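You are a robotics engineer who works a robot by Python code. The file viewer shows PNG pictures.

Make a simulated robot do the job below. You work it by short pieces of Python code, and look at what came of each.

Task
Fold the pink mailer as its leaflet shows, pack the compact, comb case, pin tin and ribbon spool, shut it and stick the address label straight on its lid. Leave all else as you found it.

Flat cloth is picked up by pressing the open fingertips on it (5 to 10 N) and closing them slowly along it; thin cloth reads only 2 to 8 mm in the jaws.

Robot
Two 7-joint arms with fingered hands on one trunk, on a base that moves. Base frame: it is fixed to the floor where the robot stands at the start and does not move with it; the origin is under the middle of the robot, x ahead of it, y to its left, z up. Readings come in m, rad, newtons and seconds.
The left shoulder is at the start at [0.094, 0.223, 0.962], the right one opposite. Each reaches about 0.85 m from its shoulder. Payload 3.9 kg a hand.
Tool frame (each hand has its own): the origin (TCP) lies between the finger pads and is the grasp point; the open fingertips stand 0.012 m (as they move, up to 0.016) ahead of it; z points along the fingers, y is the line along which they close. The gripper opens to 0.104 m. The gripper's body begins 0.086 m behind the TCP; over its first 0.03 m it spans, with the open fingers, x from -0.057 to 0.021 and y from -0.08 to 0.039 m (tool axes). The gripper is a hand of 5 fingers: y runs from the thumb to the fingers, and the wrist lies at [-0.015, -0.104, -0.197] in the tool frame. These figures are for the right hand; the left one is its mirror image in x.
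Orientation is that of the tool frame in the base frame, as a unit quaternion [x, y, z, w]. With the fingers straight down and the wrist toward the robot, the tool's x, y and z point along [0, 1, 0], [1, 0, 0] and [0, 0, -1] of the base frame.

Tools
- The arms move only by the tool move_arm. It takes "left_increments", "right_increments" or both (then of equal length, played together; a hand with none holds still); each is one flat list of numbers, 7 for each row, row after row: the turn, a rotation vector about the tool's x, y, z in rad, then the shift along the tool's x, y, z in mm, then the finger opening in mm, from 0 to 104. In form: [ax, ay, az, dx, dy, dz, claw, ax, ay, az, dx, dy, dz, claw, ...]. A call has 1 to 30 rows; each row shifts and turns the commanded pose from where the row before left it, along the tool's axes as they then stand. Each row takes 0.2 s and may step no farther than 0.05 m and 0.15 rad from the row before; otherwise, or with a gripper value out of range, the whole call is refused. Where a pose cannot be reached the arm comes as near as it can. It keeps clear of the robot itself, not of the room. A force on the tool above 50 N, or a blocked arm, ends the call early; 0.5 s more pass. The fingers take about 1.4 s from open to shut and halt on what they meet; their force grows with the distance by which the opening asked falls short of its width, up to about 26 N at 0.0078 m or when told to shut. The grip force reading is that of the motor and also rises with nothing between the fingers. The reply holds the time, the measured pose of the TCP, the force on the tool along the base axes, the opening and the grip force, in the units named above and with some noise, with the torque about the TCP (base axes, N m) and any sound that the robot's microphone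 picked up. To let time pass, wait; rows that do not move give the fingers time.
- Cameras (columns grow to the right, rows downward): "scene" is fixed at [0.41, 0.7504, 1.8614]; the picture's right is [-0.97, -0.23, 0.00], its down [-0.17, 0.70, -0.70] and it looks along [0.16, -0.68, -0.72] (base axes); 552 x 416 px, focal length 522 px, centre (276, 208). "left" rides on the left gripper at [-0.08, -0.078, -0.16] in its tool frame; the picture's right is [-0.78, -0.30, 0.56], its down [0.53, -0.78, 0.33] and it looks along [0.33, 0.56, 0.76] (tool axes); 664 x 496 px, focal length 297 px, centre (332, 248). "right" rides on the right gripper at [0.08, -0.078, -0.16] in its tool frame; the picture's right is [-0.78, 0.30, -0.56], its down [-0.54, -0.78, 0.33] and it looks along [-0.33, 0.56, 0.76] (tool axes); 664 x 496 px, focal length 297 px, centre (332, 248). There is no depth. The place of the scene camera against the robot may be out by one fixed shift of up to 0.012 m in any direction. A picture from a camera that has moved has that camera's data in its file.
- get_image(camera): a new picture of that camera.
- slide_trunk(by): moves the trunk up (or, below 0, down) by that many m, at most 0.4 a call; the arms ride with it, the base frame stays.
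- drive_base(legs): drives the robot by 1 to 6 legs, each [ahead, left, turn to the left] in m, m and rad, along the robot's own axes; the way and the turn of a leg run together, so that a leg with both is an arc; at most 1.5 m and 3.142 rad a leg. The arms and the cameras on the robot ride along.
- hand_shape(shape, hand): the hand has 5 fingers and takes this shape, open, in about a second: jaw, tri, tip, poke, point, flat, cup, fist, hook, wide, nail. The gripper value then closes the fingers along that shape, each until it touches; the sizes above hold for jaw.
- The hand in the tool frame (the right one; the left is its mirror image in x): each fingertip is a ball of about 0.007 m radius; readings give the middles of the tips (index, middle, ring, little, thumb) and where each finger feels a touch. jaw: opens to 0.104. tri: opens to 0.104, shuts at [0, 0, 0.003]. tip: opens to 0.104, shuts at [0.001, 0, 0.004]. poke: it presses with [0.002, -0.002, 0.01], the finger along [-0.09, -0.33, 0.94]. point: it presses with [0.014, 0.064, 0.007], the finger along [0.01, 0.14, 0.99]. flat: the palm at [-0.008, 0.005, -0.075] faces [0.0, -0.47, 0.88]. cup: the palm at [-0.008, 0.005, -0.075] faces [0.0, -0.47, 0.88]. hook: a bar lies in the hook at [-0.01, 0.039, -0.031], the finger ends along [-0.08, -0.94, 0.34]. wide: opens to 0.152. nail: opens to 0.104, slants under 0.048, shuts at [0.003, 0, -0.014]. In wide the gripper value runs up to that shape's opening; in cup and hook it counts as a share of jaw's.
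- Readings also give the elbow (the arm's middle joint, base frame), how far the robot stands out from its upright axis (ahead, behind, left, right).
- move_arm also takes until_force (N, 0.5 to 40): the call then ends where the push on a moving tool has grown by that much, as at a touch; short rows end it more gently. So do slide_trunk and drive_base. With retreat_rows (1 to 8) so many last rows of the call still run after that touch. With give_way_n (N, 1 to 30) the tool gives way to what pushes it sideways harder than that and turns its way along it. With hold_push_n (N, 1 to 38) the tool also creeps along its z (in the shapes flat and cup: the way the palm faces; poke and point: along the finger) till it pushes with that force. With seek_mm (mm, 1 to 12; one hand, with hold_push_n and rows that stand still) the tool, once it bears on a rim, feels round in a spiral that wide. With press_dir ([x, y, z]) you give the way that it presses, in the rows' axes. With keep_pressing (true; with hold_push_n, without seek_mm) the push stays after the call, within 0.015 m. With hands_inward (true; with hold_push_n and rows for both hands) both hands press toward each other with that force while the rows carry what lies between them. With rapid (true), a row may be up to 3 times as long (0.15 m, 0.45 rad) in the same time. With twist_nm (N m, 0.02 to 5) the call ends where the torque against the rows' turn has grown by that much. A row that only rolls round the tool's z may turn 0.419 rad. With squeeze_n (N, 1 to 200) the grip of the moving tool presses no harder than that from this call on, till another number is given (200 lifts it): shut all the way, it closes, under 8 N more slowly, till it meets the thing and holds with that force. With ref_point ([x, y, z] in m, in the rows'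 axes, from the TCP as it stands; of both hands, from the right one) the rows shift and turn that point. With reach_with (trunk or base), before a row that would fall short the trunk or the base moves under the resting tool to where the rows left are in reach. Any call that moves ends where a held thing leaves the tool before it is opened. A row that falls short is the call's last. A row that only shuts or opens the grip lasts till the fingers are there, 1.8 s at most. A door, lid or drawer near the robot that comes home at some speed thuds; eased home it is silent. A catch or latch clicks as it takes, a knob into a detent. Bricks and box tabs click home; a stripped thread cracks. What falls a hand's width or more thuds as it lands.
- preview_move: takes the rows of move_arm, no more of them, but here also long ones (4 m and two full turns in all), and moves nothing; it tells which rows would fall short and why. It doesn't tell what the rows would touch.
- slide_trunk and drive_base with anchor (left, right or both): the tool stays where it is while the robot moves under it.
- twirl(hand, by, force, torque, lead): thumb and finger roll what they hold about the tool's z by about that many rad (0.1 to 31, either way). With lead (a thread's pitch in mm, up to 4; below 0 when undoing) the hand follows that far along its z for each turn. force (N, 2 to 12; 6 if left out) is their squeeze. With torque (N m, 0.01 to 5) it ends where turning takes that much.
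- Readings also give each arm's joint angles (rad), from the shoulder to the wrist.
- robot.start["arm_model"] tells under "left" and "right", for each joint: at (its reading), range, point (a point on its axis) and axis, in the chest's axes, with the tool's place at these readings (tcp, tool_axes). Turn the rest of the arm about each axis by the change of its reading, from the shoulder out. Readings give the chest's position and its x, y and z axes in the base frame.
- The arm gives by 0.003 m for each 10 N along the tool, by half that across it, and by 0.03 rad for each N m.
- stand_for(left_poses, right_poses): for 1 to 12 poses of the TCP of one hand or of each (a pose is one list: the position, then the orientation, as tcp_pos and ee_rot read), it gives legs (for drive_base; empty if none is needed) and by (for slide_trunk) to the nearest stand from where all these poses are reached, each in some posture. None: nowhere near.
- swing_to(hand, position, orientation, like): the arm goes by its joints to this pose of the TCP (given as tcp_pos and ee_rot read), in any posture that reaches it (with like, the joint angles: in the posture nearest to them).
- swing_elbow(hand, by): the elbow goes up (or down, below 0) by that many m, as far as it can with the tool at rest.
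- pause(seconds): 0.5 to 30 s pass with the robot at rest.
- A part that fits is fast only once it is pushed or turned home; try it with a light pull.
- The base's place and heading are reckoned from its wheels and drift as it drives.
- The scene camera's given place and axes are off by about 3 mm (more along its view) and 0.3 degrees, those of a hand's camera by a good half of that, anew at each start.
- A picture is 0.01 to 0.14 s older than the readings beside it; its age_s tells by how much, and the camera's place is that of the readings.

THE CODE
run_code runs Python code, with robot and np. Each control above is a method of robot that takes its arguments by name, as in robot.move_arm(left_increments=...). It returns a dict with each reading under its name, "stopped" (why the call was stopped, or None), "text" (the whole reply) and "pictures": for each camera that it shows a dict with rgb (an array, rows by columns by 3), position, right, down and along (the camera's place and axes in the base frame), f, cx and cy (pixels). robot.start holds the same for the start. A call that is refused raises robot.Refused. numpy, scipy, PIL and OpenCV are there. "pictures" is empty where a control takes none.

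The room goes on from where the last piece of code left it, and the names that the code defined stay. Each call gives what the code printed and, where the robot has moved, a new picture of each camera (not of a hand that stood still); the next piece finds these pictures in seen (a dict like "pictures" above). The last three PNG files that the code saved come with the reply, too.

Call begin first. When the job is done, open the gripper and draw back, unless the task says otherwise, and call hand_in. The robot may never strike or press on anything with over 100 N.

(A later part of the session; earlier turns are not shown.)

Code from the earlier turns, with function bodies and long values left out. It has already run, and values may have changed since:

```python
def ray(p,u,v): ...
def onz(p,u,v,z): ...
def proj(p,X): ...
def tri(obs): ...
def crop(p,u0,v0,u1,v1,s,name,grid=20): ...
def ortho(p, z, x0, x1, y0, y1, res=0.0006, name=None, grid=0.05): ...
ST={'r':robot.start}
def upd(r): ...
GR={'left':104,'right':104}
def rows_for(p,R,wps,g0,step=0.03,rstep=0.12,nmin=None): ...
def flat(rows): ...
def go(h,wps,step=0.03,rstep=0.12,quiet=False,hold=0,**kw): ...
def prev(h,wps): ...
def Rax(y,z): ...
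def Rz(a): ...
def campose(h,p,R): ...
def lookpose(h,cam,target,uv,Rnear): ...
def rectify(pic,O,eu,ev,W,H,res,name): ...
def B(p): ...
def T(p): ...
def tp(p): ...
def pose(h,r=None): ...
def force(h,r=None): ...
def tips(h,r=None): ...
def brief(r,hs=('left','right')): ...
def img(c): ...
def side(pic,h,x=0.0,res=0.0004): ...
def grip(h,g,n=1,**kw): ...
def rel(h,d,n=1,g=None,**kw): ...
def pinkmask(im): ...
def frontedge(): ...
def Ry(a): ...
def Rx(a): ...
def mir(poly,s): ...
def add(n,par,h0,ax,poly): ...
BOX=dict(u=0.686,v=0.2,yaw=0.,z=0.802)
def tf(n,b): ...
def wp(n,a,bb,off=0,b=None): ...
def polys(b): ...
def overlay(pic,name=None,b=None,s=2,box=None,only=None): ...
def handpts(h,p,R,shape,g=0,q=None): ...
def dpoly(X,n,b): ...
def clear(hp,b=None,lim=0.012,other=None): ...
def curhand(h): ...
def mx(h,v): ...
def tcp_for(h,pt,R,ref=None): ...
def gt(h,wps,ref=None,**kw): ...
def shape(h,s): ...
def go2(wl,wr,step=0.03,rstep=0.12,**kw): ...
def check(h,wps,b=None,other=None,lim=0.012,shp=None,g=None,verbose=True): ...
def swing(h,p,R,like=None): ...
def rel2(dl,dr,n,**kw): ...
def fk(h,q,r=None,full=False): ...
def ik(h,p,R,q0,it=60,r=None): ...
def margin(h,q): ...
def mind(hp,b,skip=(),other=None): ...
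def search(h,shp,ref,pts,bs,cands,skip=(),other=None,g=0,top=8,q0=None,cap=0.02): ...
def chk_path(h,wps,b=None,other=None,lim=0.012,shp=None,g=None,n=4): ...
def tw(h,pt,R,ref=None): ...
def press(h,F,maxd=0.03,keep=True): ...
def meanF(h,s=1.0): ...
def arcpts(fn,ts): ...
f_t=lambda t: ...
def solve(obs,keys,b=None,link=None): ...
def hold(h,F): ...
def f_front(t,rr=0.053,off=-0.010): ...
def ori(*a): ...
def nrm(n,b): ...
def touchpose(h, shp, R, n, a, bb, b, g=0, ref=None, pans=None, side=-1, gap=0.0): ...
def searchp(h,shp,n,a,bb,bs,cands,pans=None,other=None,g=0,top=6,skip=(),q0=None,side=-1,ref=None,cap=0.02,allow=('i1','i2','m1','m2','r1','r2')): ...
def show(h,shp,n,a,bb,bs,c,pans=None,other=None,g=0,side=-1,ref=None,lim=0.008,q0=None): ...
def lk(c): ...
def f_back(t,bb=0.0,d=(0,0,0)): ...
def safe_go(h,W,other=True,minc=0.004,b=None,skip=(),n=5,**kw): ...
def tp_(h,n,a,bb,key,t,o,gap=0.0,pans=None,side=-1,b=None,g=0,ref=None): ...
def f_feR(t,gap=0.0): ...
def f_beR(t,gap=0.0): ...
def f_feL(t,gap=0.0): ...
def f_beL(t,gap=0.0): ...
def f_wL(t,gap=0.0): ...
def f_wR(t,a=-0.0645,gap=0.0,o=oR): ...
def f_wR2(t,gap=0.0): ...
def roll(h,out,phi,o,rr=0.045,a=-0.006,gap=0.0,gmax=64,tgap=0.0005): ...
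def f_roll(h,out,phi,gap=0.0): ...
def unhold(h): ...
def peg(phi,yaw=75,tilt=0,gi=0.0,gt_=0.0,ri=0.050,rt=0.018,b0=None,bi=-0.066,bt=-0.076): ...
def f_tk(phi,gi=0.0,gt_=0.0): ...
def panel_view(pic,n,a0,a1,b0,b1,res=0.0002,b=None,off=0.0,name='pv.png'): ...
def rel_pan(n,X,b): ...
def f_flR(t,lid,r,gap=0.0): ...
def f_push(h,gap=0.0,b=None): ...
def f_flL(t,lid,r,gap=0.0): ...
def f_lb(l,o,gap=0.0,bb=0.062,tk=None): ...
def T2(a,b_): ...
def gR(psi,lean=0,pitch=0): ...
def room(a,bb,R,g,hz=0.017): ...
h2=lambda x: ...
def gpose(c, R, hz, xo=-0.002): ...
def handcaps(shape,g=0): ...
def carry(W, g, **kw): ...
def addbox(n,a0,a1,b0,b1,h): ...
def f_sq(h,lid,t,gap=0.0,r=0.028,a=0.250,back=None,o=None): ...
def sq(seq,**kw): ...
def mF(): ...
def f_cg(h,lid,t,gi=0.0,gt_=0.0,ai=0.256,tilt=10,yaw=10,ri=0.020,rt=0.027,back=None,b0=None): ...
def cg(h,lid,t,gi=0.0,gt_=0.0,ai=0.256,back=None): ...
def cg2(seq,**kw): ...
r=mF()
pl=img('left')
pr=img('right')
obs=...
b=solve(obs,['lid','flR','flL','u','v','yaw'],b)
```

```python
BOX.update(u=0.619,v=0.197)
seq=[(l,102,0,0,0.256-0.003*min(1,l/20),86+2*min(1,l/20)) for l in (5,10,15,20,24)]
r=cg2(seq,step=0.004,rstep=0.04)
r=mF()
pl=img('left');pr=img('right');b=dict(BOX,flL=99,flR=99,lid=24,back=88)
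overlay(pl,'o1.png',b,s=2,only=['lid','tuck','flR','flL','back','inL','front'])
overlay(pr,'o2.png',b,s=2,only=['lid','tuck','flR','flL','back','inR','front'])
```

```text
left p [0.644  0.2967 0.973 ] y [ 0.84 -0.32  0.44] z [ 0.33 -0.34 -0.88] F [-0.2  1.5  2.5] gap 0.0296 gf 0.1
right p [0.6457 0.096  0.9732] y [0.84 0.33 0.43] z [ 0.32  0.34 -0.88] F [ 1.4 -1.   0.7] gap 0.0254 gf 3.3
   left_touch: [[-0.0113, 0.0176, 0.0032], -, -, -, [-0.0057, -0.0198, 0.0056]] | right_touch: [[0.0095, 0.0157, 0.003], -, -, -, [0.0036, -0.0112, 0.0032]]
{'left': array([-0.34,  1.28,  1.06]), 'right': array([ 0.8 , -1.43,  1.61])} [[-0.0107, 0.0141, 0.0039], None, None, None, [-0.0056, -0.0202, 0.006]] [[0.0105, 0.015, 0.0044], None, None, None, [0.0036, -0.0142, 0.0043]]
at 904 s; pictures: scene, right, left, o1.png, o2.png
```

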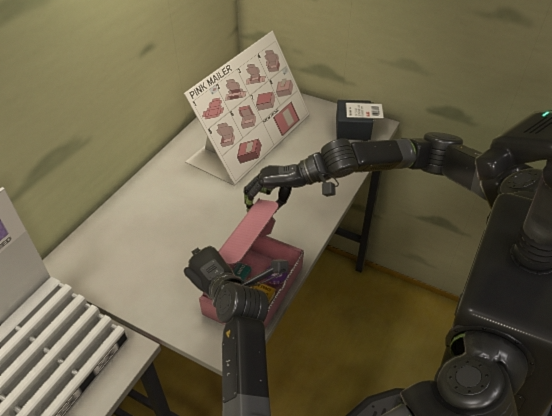

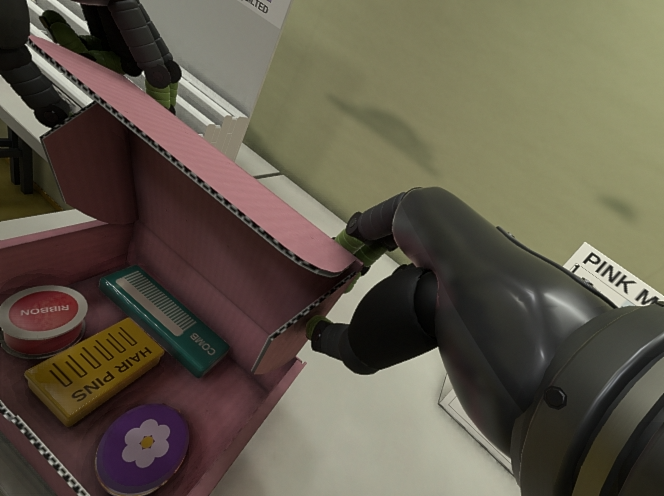

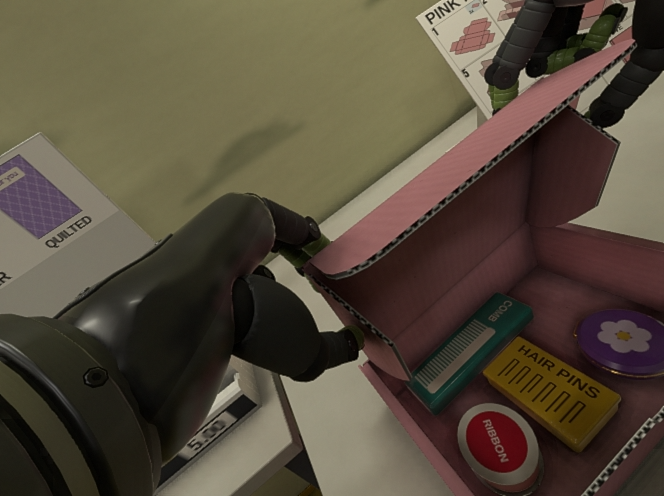

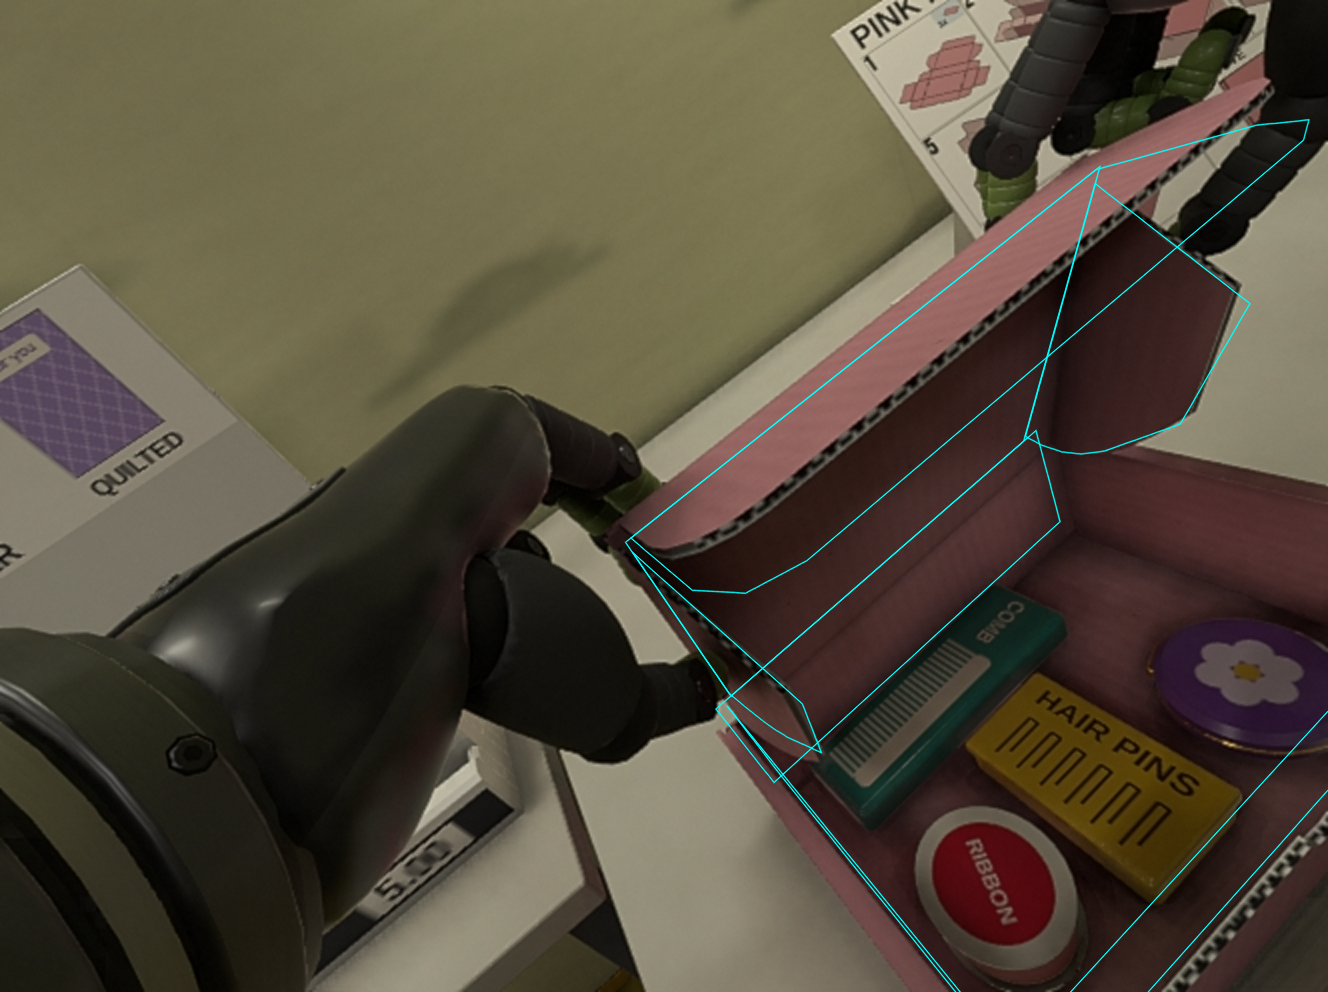

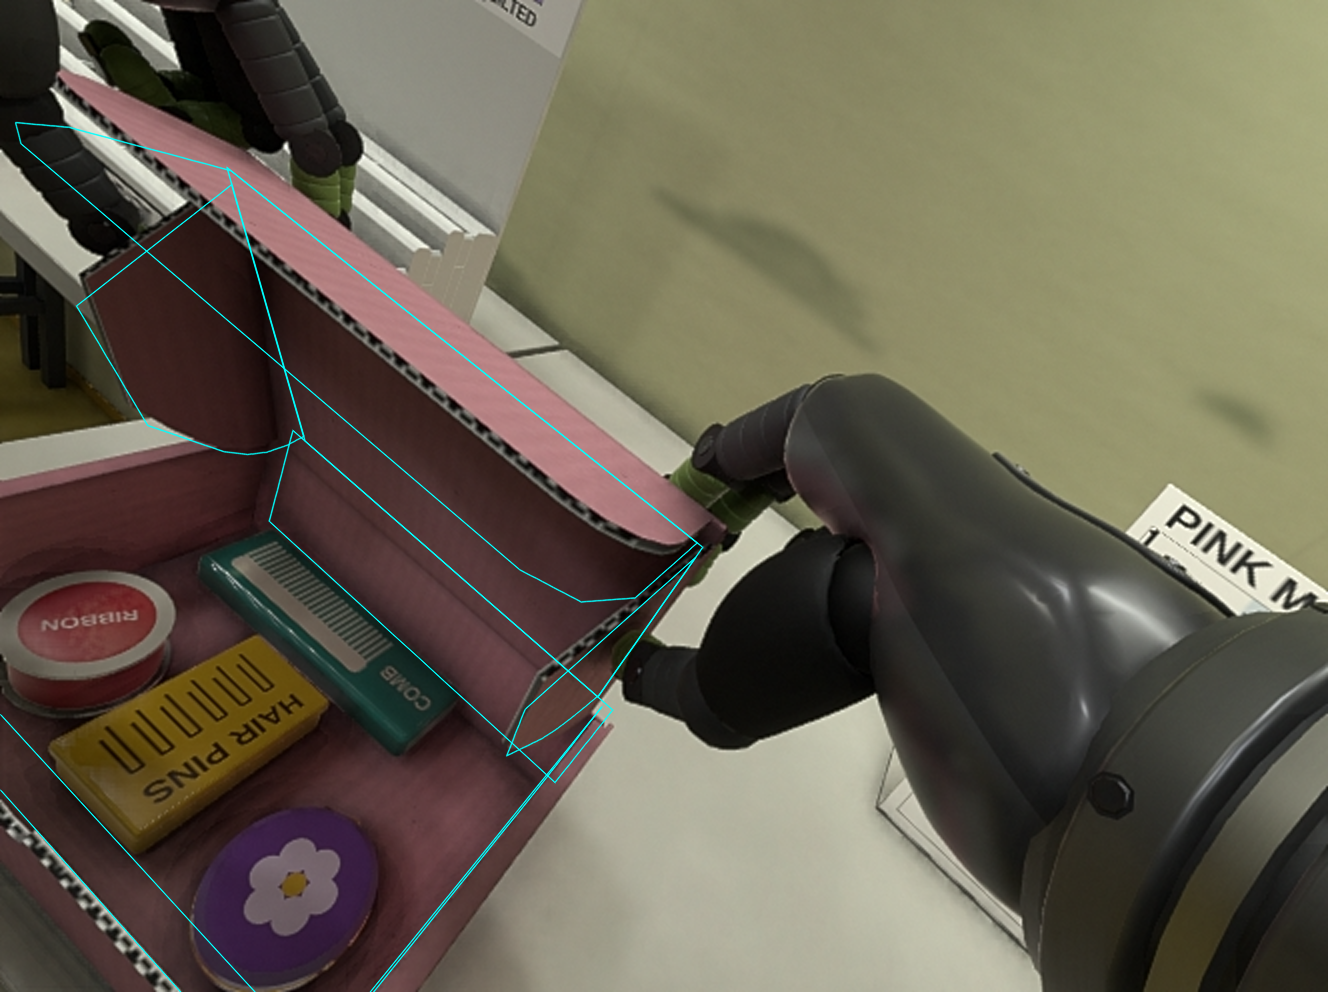

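```python
def bright(pic,g=0.65):
    q=dict(pic);q['rgb']=np.clip((pic['rgb']/255.)**g*255,0,255).astype(np.uint8);return q
ps=img('scene')
overlay(bright(ps),'o1.png',b,s=5,box=(180,180,330,350),only=['base','outL','front','lid'])
_=crop(bright(pr),0,150,340,496,3,'o2.png');_=crop(bright(pl),330,150,664,496,3,'o3.png')
```

```text
at 904 s; pictures: o1.png, o2.png, o3.png
```

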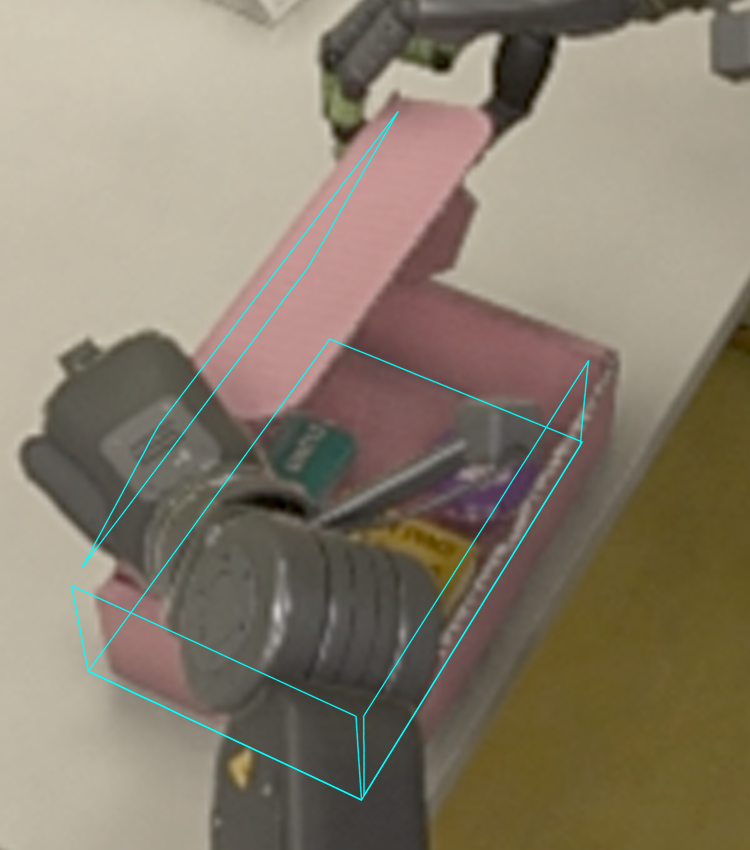

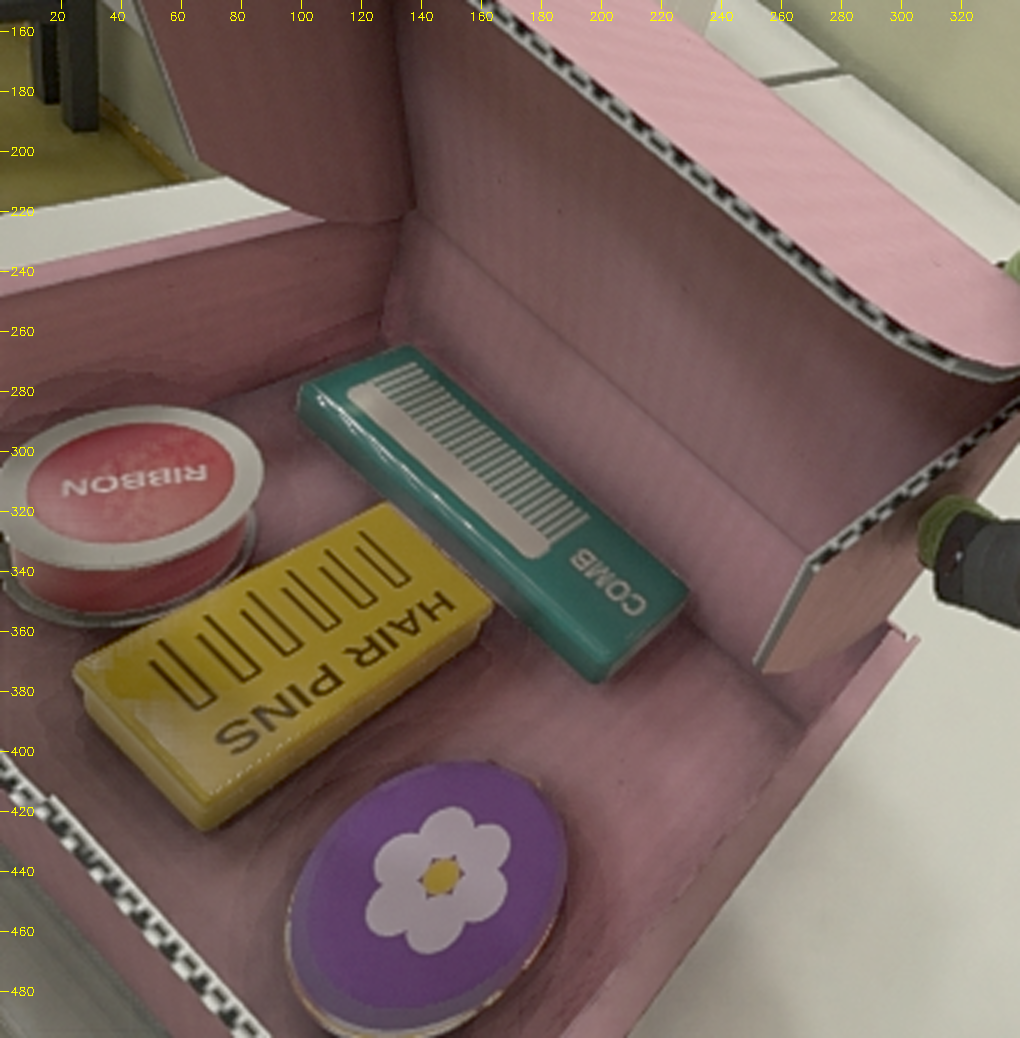

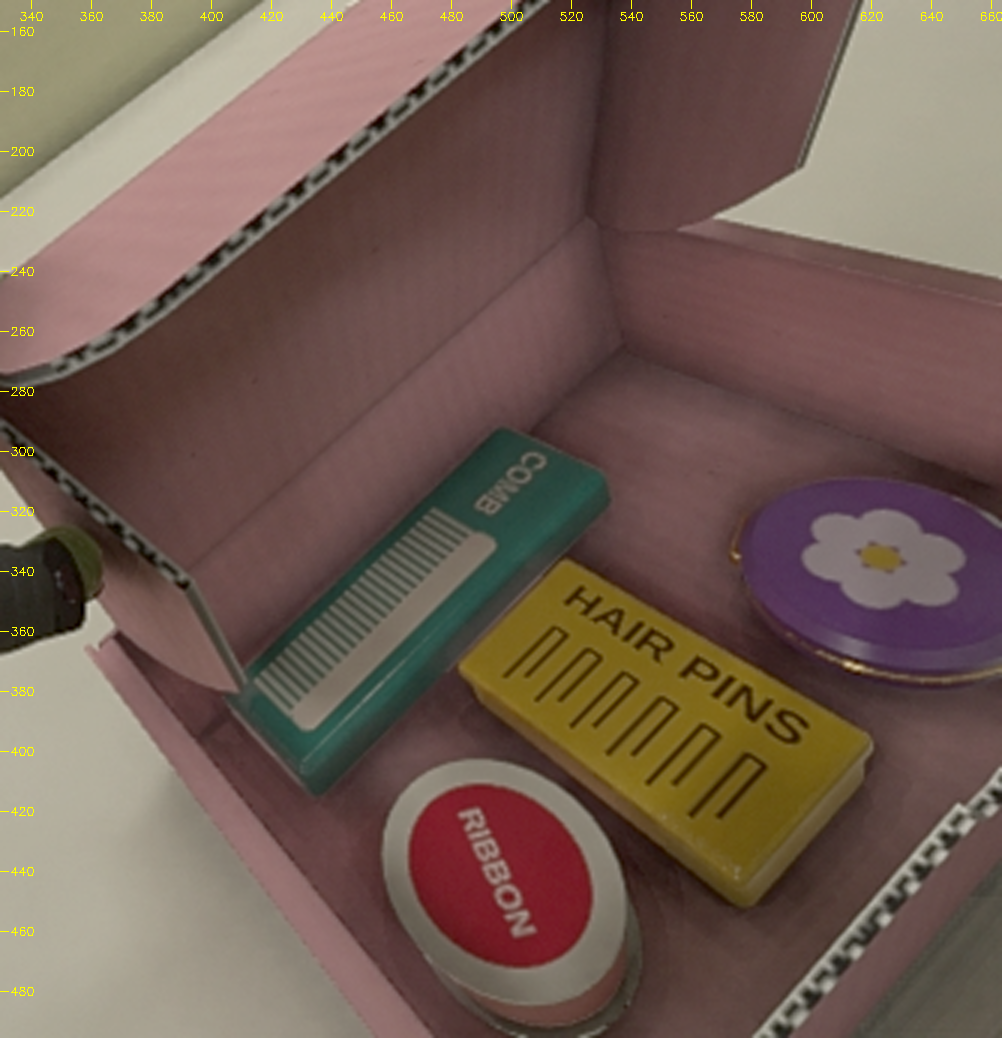

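```python
obs=[(pr,'base',0.0725,-0.107,267,391),(pr,'base',0.0725,0.107,127,262),(pl,'base',0.0725,0.107,396,395),(pl,'base',0.0725,-0.107,537,265),
(pr,'flR',0.265,-0.163,269,337),(pr,'flR',0.208,-0.163,252,373),(pr,'flL',0.265,0.163,41,138),(pr,'flL',0.208,0.163,65,203),(pr,'lid',0.29,-0.106,362,263),(pr,'lid',0.142,0.103,137,220),
(pl,'flL',0.265,0.163,391,345),(pl,'flL',0.208,0.163,411,380),(pl,'flR',0.265,-0.163,619,143),(pl,'flR',0.208,-0.163,597,205),(pl,'lid',0.29,0.106,306,265),(pl,'lid',0.142,-0.103,526,222)]
b=solve(obs,['lid','flR','flL','u','v','yaw','back'],b)
print(rel_pan('flR',tips('right')[4],b),rel_pan('flL',tips('left')[4],b),rel_pan('lid',tips('right')[0],b),rel_pan('lid',tips('left')[0],b))
```

```text
{'lid': 16.3211, 'flR': 101.3532, 'flL': 98.0267, 'u': 0.6102, 'v': 0.1971, 'yaw': 0.5485, 'back': 89.3987} res [ 0.4  2.6  1.   4.1 -0.  -0.2 -2.6  1.5 -1.7  1.3 -2.2  0.1 -5.1 -1.9 -1.8  1.1  0.4  3.3  5.   2.2  0.9 -3.4 -0.5 -3.2  0.8 -5.1 -2.7  0.7 -5.5
 -0.  -6.   0.4]
[ 0.245  -0.1287 -0.0103] [ 0.244   0.1341 -0.0068] [ 0.2541 -0.085  -0.0073] [ 0.2544  0.0836 -0.0058]
at 904 s; pictures: none, as the robot has not moved
```

```python
BOX.update(u=0.610,v=0.1972,yaw=0.5,back=89.5)
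seq=[(l,101,0,0,np.interp(l,[18,36],[0.253,0.249])) for l in (21,26,31,36)]
r=cg2(seq,step=0.004,rstep=0.04,until_force=8)
r=mF()
pl=img('left');pr=img('right');b=dict(BOX,flL=99,flR=99,lid=35)
overlay(bright(pl),'o1.png',b,s=2,only=['lid','tuck','flR','flL','back','inL','front'])
overlay(bright(pr),'o2.png',b,s=2,only=['lid','tuck','flR','flL','back','inR','front'])
```

```text
left p [0.6128 0.2978 0.9524] y [ 0.75 -0.35  0.57] z [ 0.47 -0.33 -0.82] F [0.7 2.6 1.7] gap 0.028 gf 0.0
right p [0.6149 0.0974 0.9523] y [0.74 0.37 0.57] z [ 0.45  0.35 -0.82] F [-0.8 -2.5  2.2] gap 0.0267 gf 0.3
   left_touch: [[-0.011, 0.0154, 0.0039], -, -, -, [-0.0054, -0.0194, 0.0047]] | right_touch: [[0.0105, 0.0164, 0.0048], -, -, -, [0.0034, -0.0171, 0.0044]]
{'left': array([0.18, 1.49, 1.83]), 'right': array([ 0.23, -1.82,  1.64])} [[-0.0111, 0.0155, 0.0039], None, None, None, [-0.0056, -0.0189, 0.0047]] [[0.0111, 0.0163, 0.0049], None, None, None, [0.0039, -0.0168, 0.0053]]
at 907 s; pictures: scene, right, left, o1.png, o2.png
```

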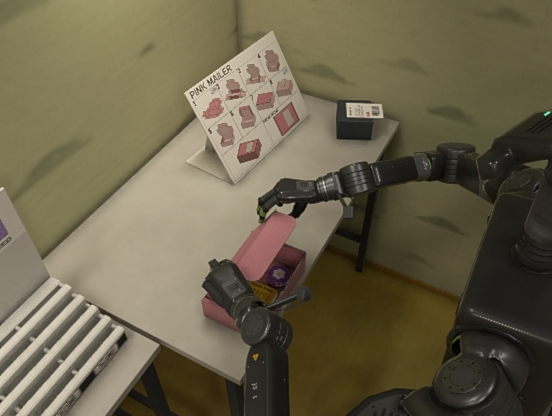

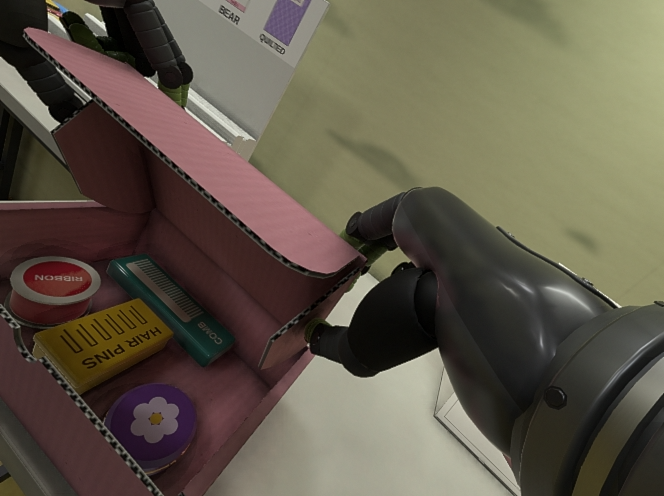

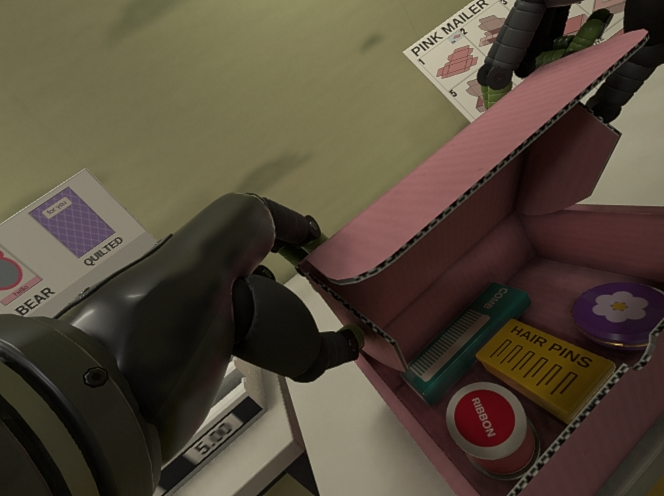

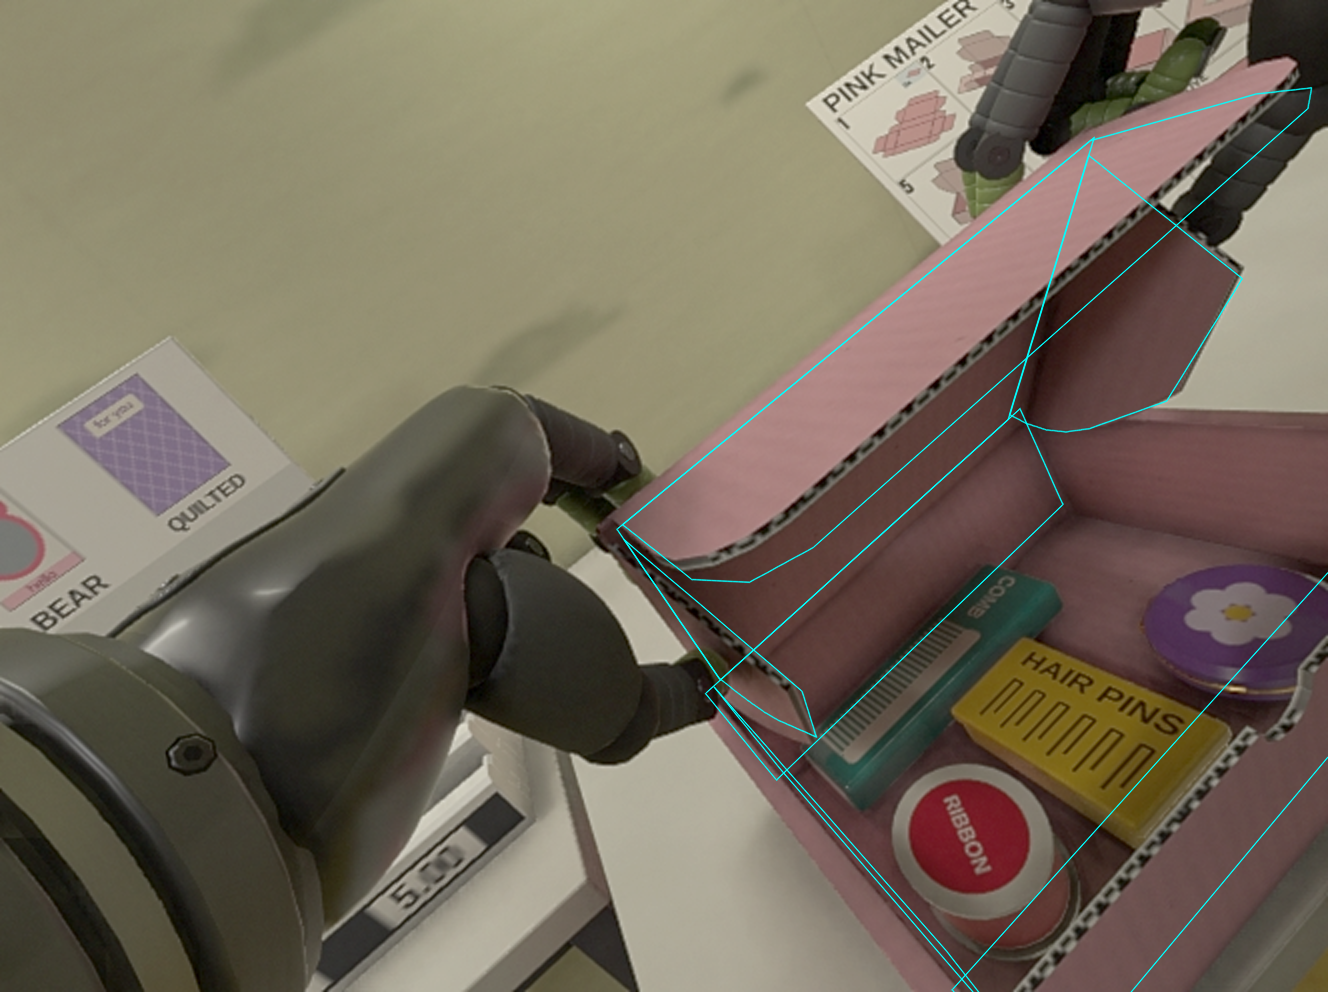

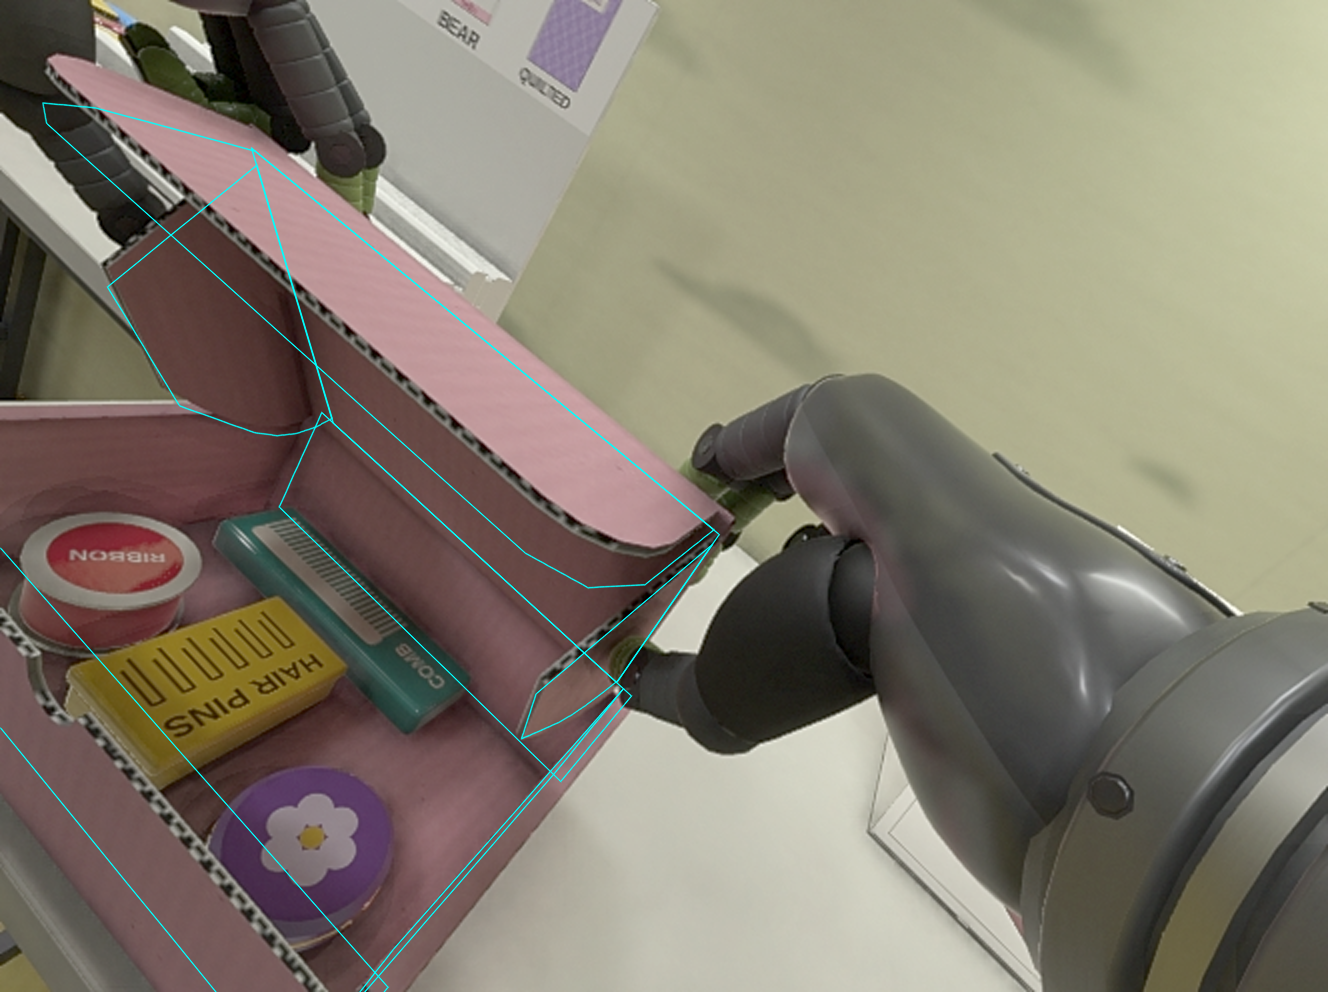

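```python
BOX.update(u=0.607)
seq=[(l,np.interp(l,[36,64],[101,96]),0,0,np.interp(l,[36,64],[0.249,0.248])) for l in (40,46,52,58,64)]
for h in ('left','right'):
    (p,R,g),bb=cg(h,*seq[-1]);q,e=ik(h,p,R,ST['r'][h+'_joint angles'],it=100);n='flL' if h=='left' else 'flR'
    print(q.round(2),e,mind(handpts(h,p,R,'tri',g,q),bb,[(n,['t2','t1']),('lid',['i2','i1','m2'])]))
r=cg2(seq,step=0.004,rstep=0.04,until_force=8)
r=mF()
pl=img('left');pr=img('right');b=dict(BOX,flL=95,flR=95,lid=62)
overlay(bright(pl),'o1.png',b,s=2,only=['lid','tuck','flR','flL','back','inL','front'])
overlay(bright(pr),'o2.png',b,s=2,only=['lid','tuck','flR','flL','back','inR','front'])
```

```text
[ 0.51  0.88 -0.9   2.11 -0.49 -0.44  1.23] 6.605830974280352e-05 (np.float64(0.007291040230319851), 'flL/m2')
[ 0.38  0.79 -0.72  2.09 -0.21 -0.34  0.87] 4.310237878265532e-06 (np.float64(0.0072910402303201114), 'flR/m2')
left p [0.5799 0.3009 0.9113] y [ 0.48 -0.43  0.77] z [ 0.7  -0.34 -0.63] F [1.2 1.3 0.6] gap 0.0294 gf 0.1
right p [0.5816 0.0961 0.9117] y [0.47 0.43 0.77] z [ 0.7   0.34 -0.62] F [ 0.7 -0.1  1. ] gap 0.0324 gf 0.8
   left_touch: [[-0.011, 0.017, 0.0056], -, -, -, [-0.0036, -0.018, 0.005]] | right_touch: [[0.0103, 0.0172, 0.0053], -, -, -, [0.0059, -0.02, 0.0048]]
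{'left': array([0.75, 1.46, 0.99]), 'right': array([ 0.65, -1.19,  1.03])} [[-0.0115, 0.0168, 0.0048], None, None, None, [-0.0043, -0.019, 0.0046]] [[0.0109, 0.0163, 0.0041], None, None, None, [0.0045, -0.0149, 0.0037]]
at 912 s; pictures: scene, right, left, o1.png, o2.png
```

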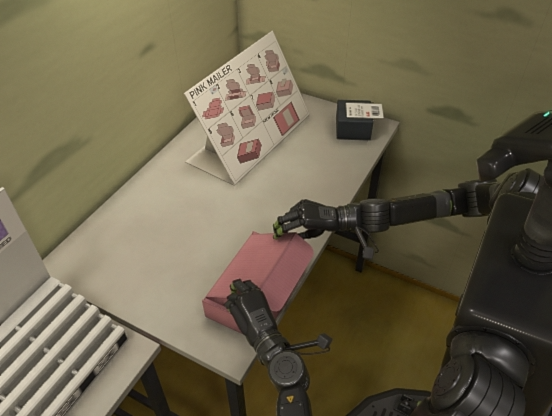

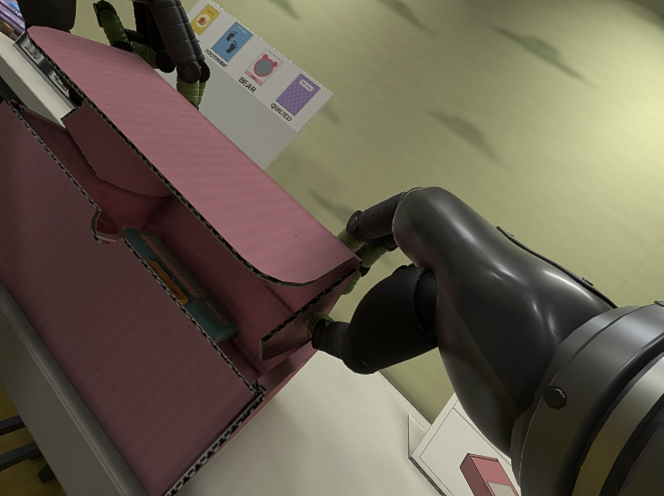

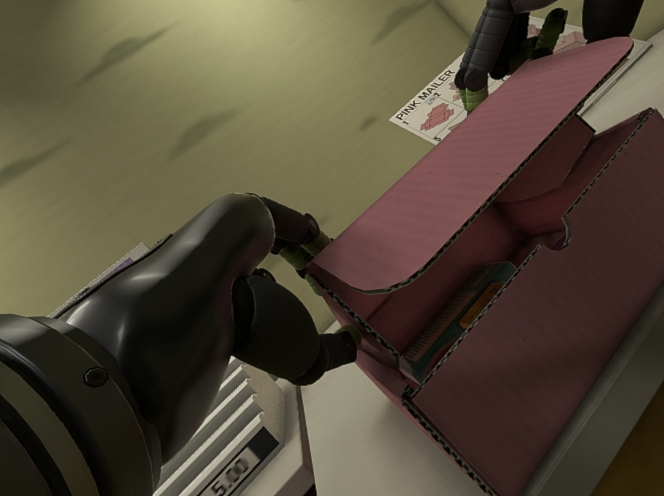

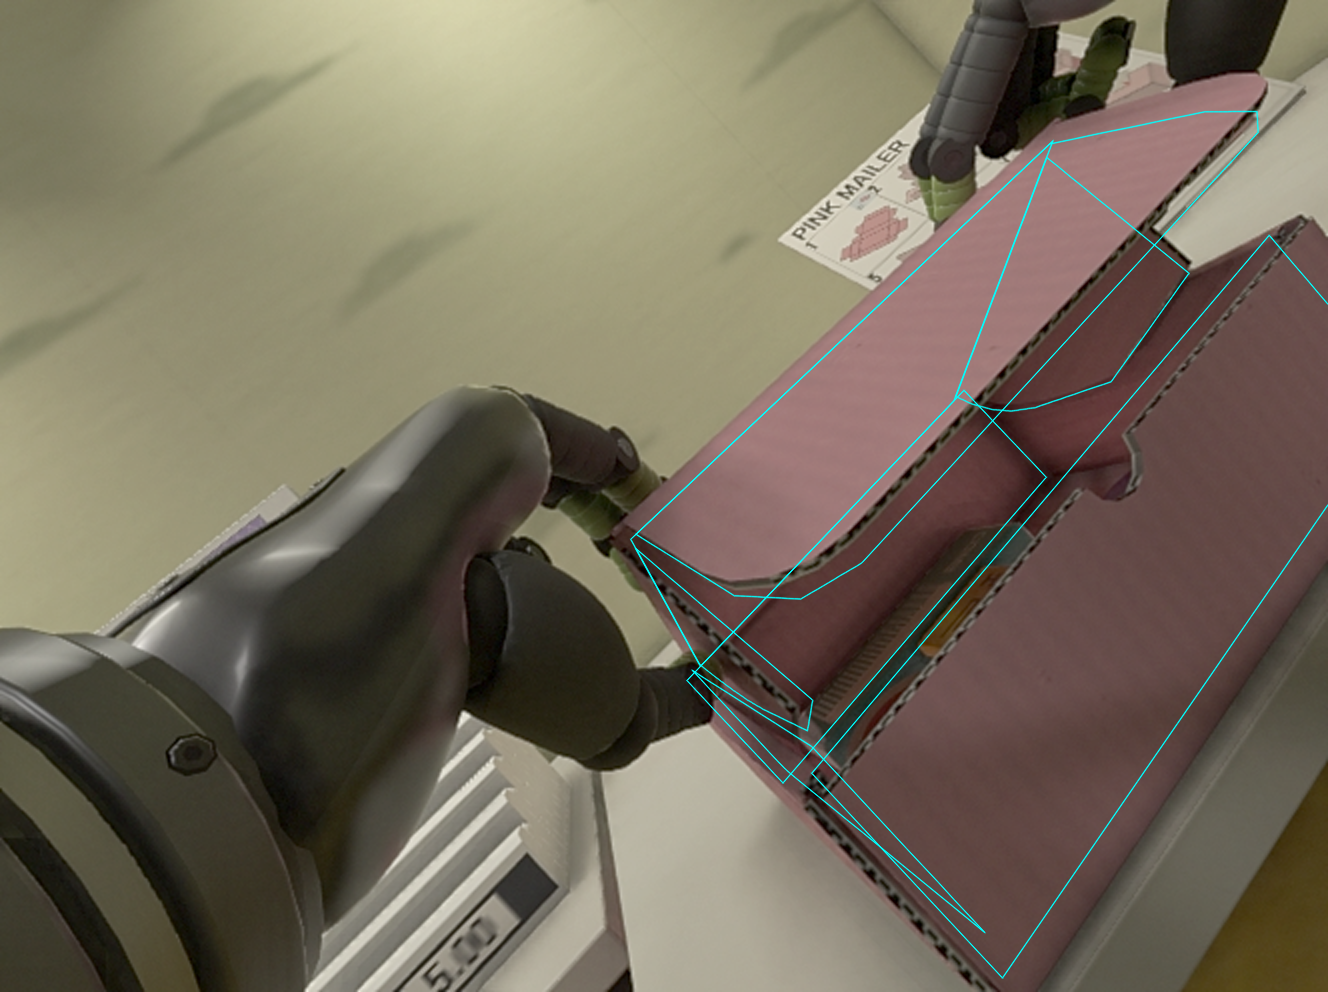

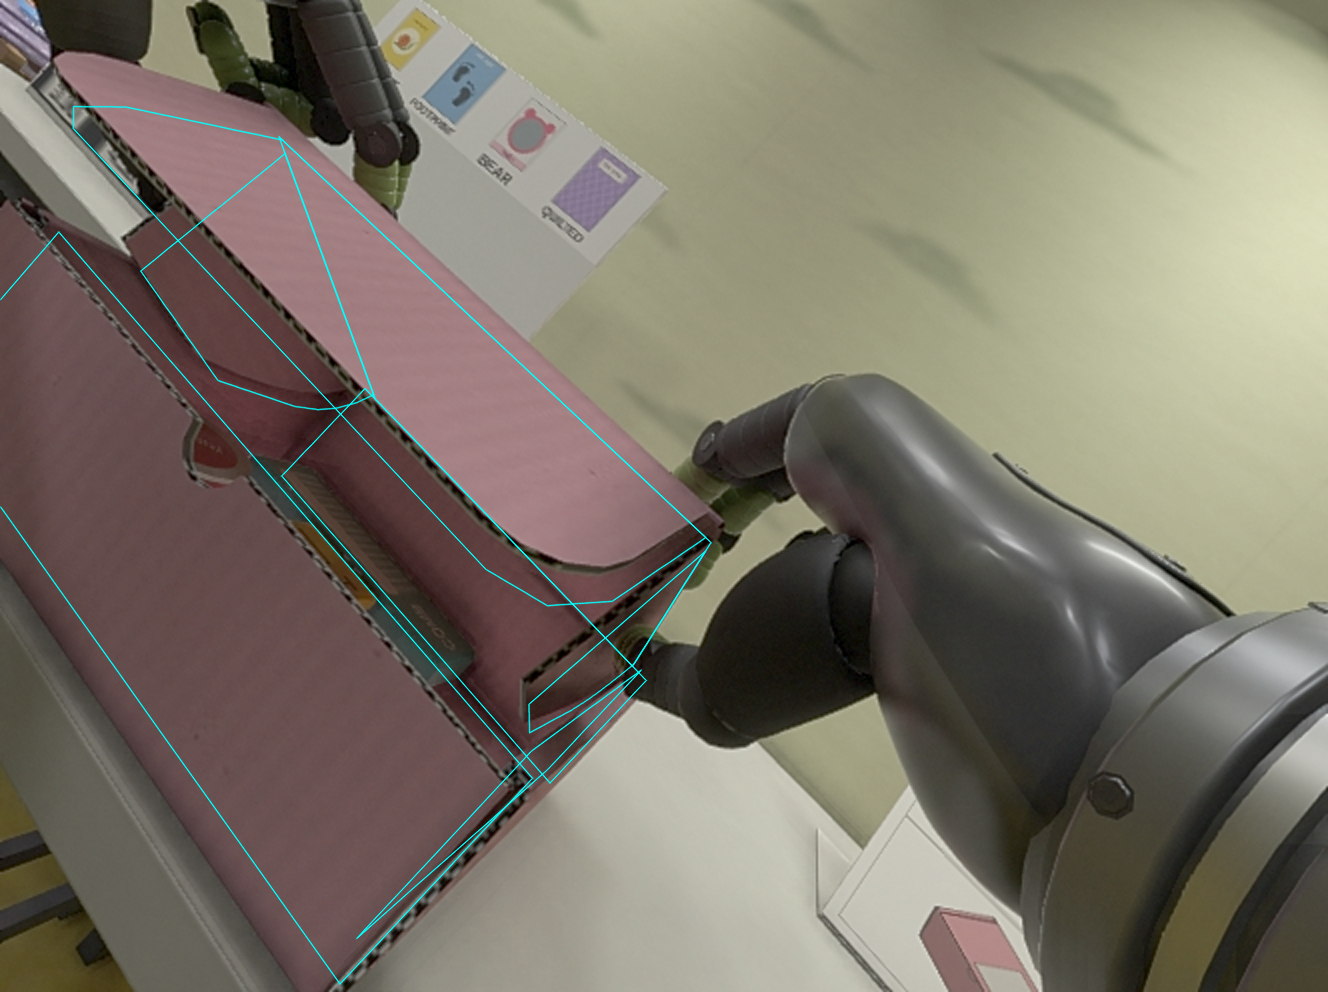

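```python
BOX.update(u=0.604,flL=87,flR=87)
def cg(h,lid,t,gi=0.0,gt_=0.0,ai=0.256,back=None): return f_cg(h,lid,t,gi,gt_,ai,np.interp(lid,[0,58,64,80],[8,-15,-15,-28]),20,back=back)
seq=[(63,92,0,0.004,0.246),(63,90,0,0.013,0.246),(63,90,0,0.024,0.246),(68,90,0,0.025,0.246),(73,90,0,0.025,0.246),(78,90,0,0.025,0.246)]
for h in ('left','right'):
    q=ST['r'][h+'_joint angles']
    for s_ in seq[2::3]:
        (p,R,g),bb=cg(h,*s_);q,e=ik(h,p,R,q,it=100);n='flL' if h=='left' else 'flR'
        print(round(g),q.round(2),round(e,4),mind(handpts(h,p,R,'tri',g,q),bb,[('lid',['i2','i1','m2']),(n,['m2','i2'])]))
r=cg2(seq[:3],step=0.003,rstep=0.04,until_force=8)
r=mF()
r=cg2(seq[3:],step=0.003,rstep=0.04,until_force=8)
r=mF()
pl=img('left');pr=img('right');b=dict(BOX,lid=77)
overlay(bright(pr),'o2.png',b,s=2,only=['lid','tuck','back','outR','front'])
```

```text
49 [ 0.8   1.05 -1.15  2.05 -0.37 -0.16  1.02] 0.0 (np.float64(0.015077227861736063), 'flL/i1')
50 [ 0.58  0.99 -0.97  2.01 -0.55 -0.07  1.  ] 0.0001 (np.float64(0.012873259868010616), 'outL/t2')
49 [ 0.76  1.02 -1.07  2.02 -0.01 -0.1   0.65] 0.0 (np.float64(0.015077227861736167), 'flR/i1')
50 [ 0.58  0.97 -0.95  1.98 -0.14 -0.02  0.59] 0.0 (np.float64(0.012873259868010557), 'outR/t2')
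left p [0.5831 0.3096 0.9129] y [ 0.24 -0.72  0.65] z [ 0.7  -0.34 -0.63] F [ 0.5 -0.8  1.5] gap 0.0486 gf 0.1
right p [0.5857 0.0824 0.9143] y [0.22 0.73 0.65] z [ 0.69  0.35 -0.63] F [ 0.7 -0.2  0.1] gap 0.0494 gf 0.0
   left_touch: [[-0.0131, 0.0299, 0.0056], -, -, -, -] | right_touch: [[0.0133, 0.029, 0.0049], -, -, -, -]
{'left': array([ 0.58, -0.26,  0.6 ]), 'right': array([0.1 , 0.12, 0.34])} [[-0.013, 0.0278, 0.0053], None, None, None, None] [[0.0128, 0.0289, 0.0055], None, None, None, None]
left p [0.5743 0.3117 0.8882] y [ 0.17 -0.75  0.64] z [ 0.73 -0.34 -0.59] F [-0.6  0.7 -0.1] gap 0.0493 gf 0.0
right p [0.5746 0.083  0.8858] y [0.15 0.76 0.64] z [ 0.73  0.35 -0.59] F [ 0.1 -0.7  1.8] gap 0.0497 gf 0.0
   right_touch: [[0.0113, 0.0298, 0.0051], -, -, -, -]
{'left': array([ 0.04, -0.11, -0.01]), 'right': array([ 0.07, -0.2 ,  1.83])} None [[0.0128, 0.0306, 0.0061], None, None, None, None]
at 919 s; pictures: scene, right, left, o2.png
```

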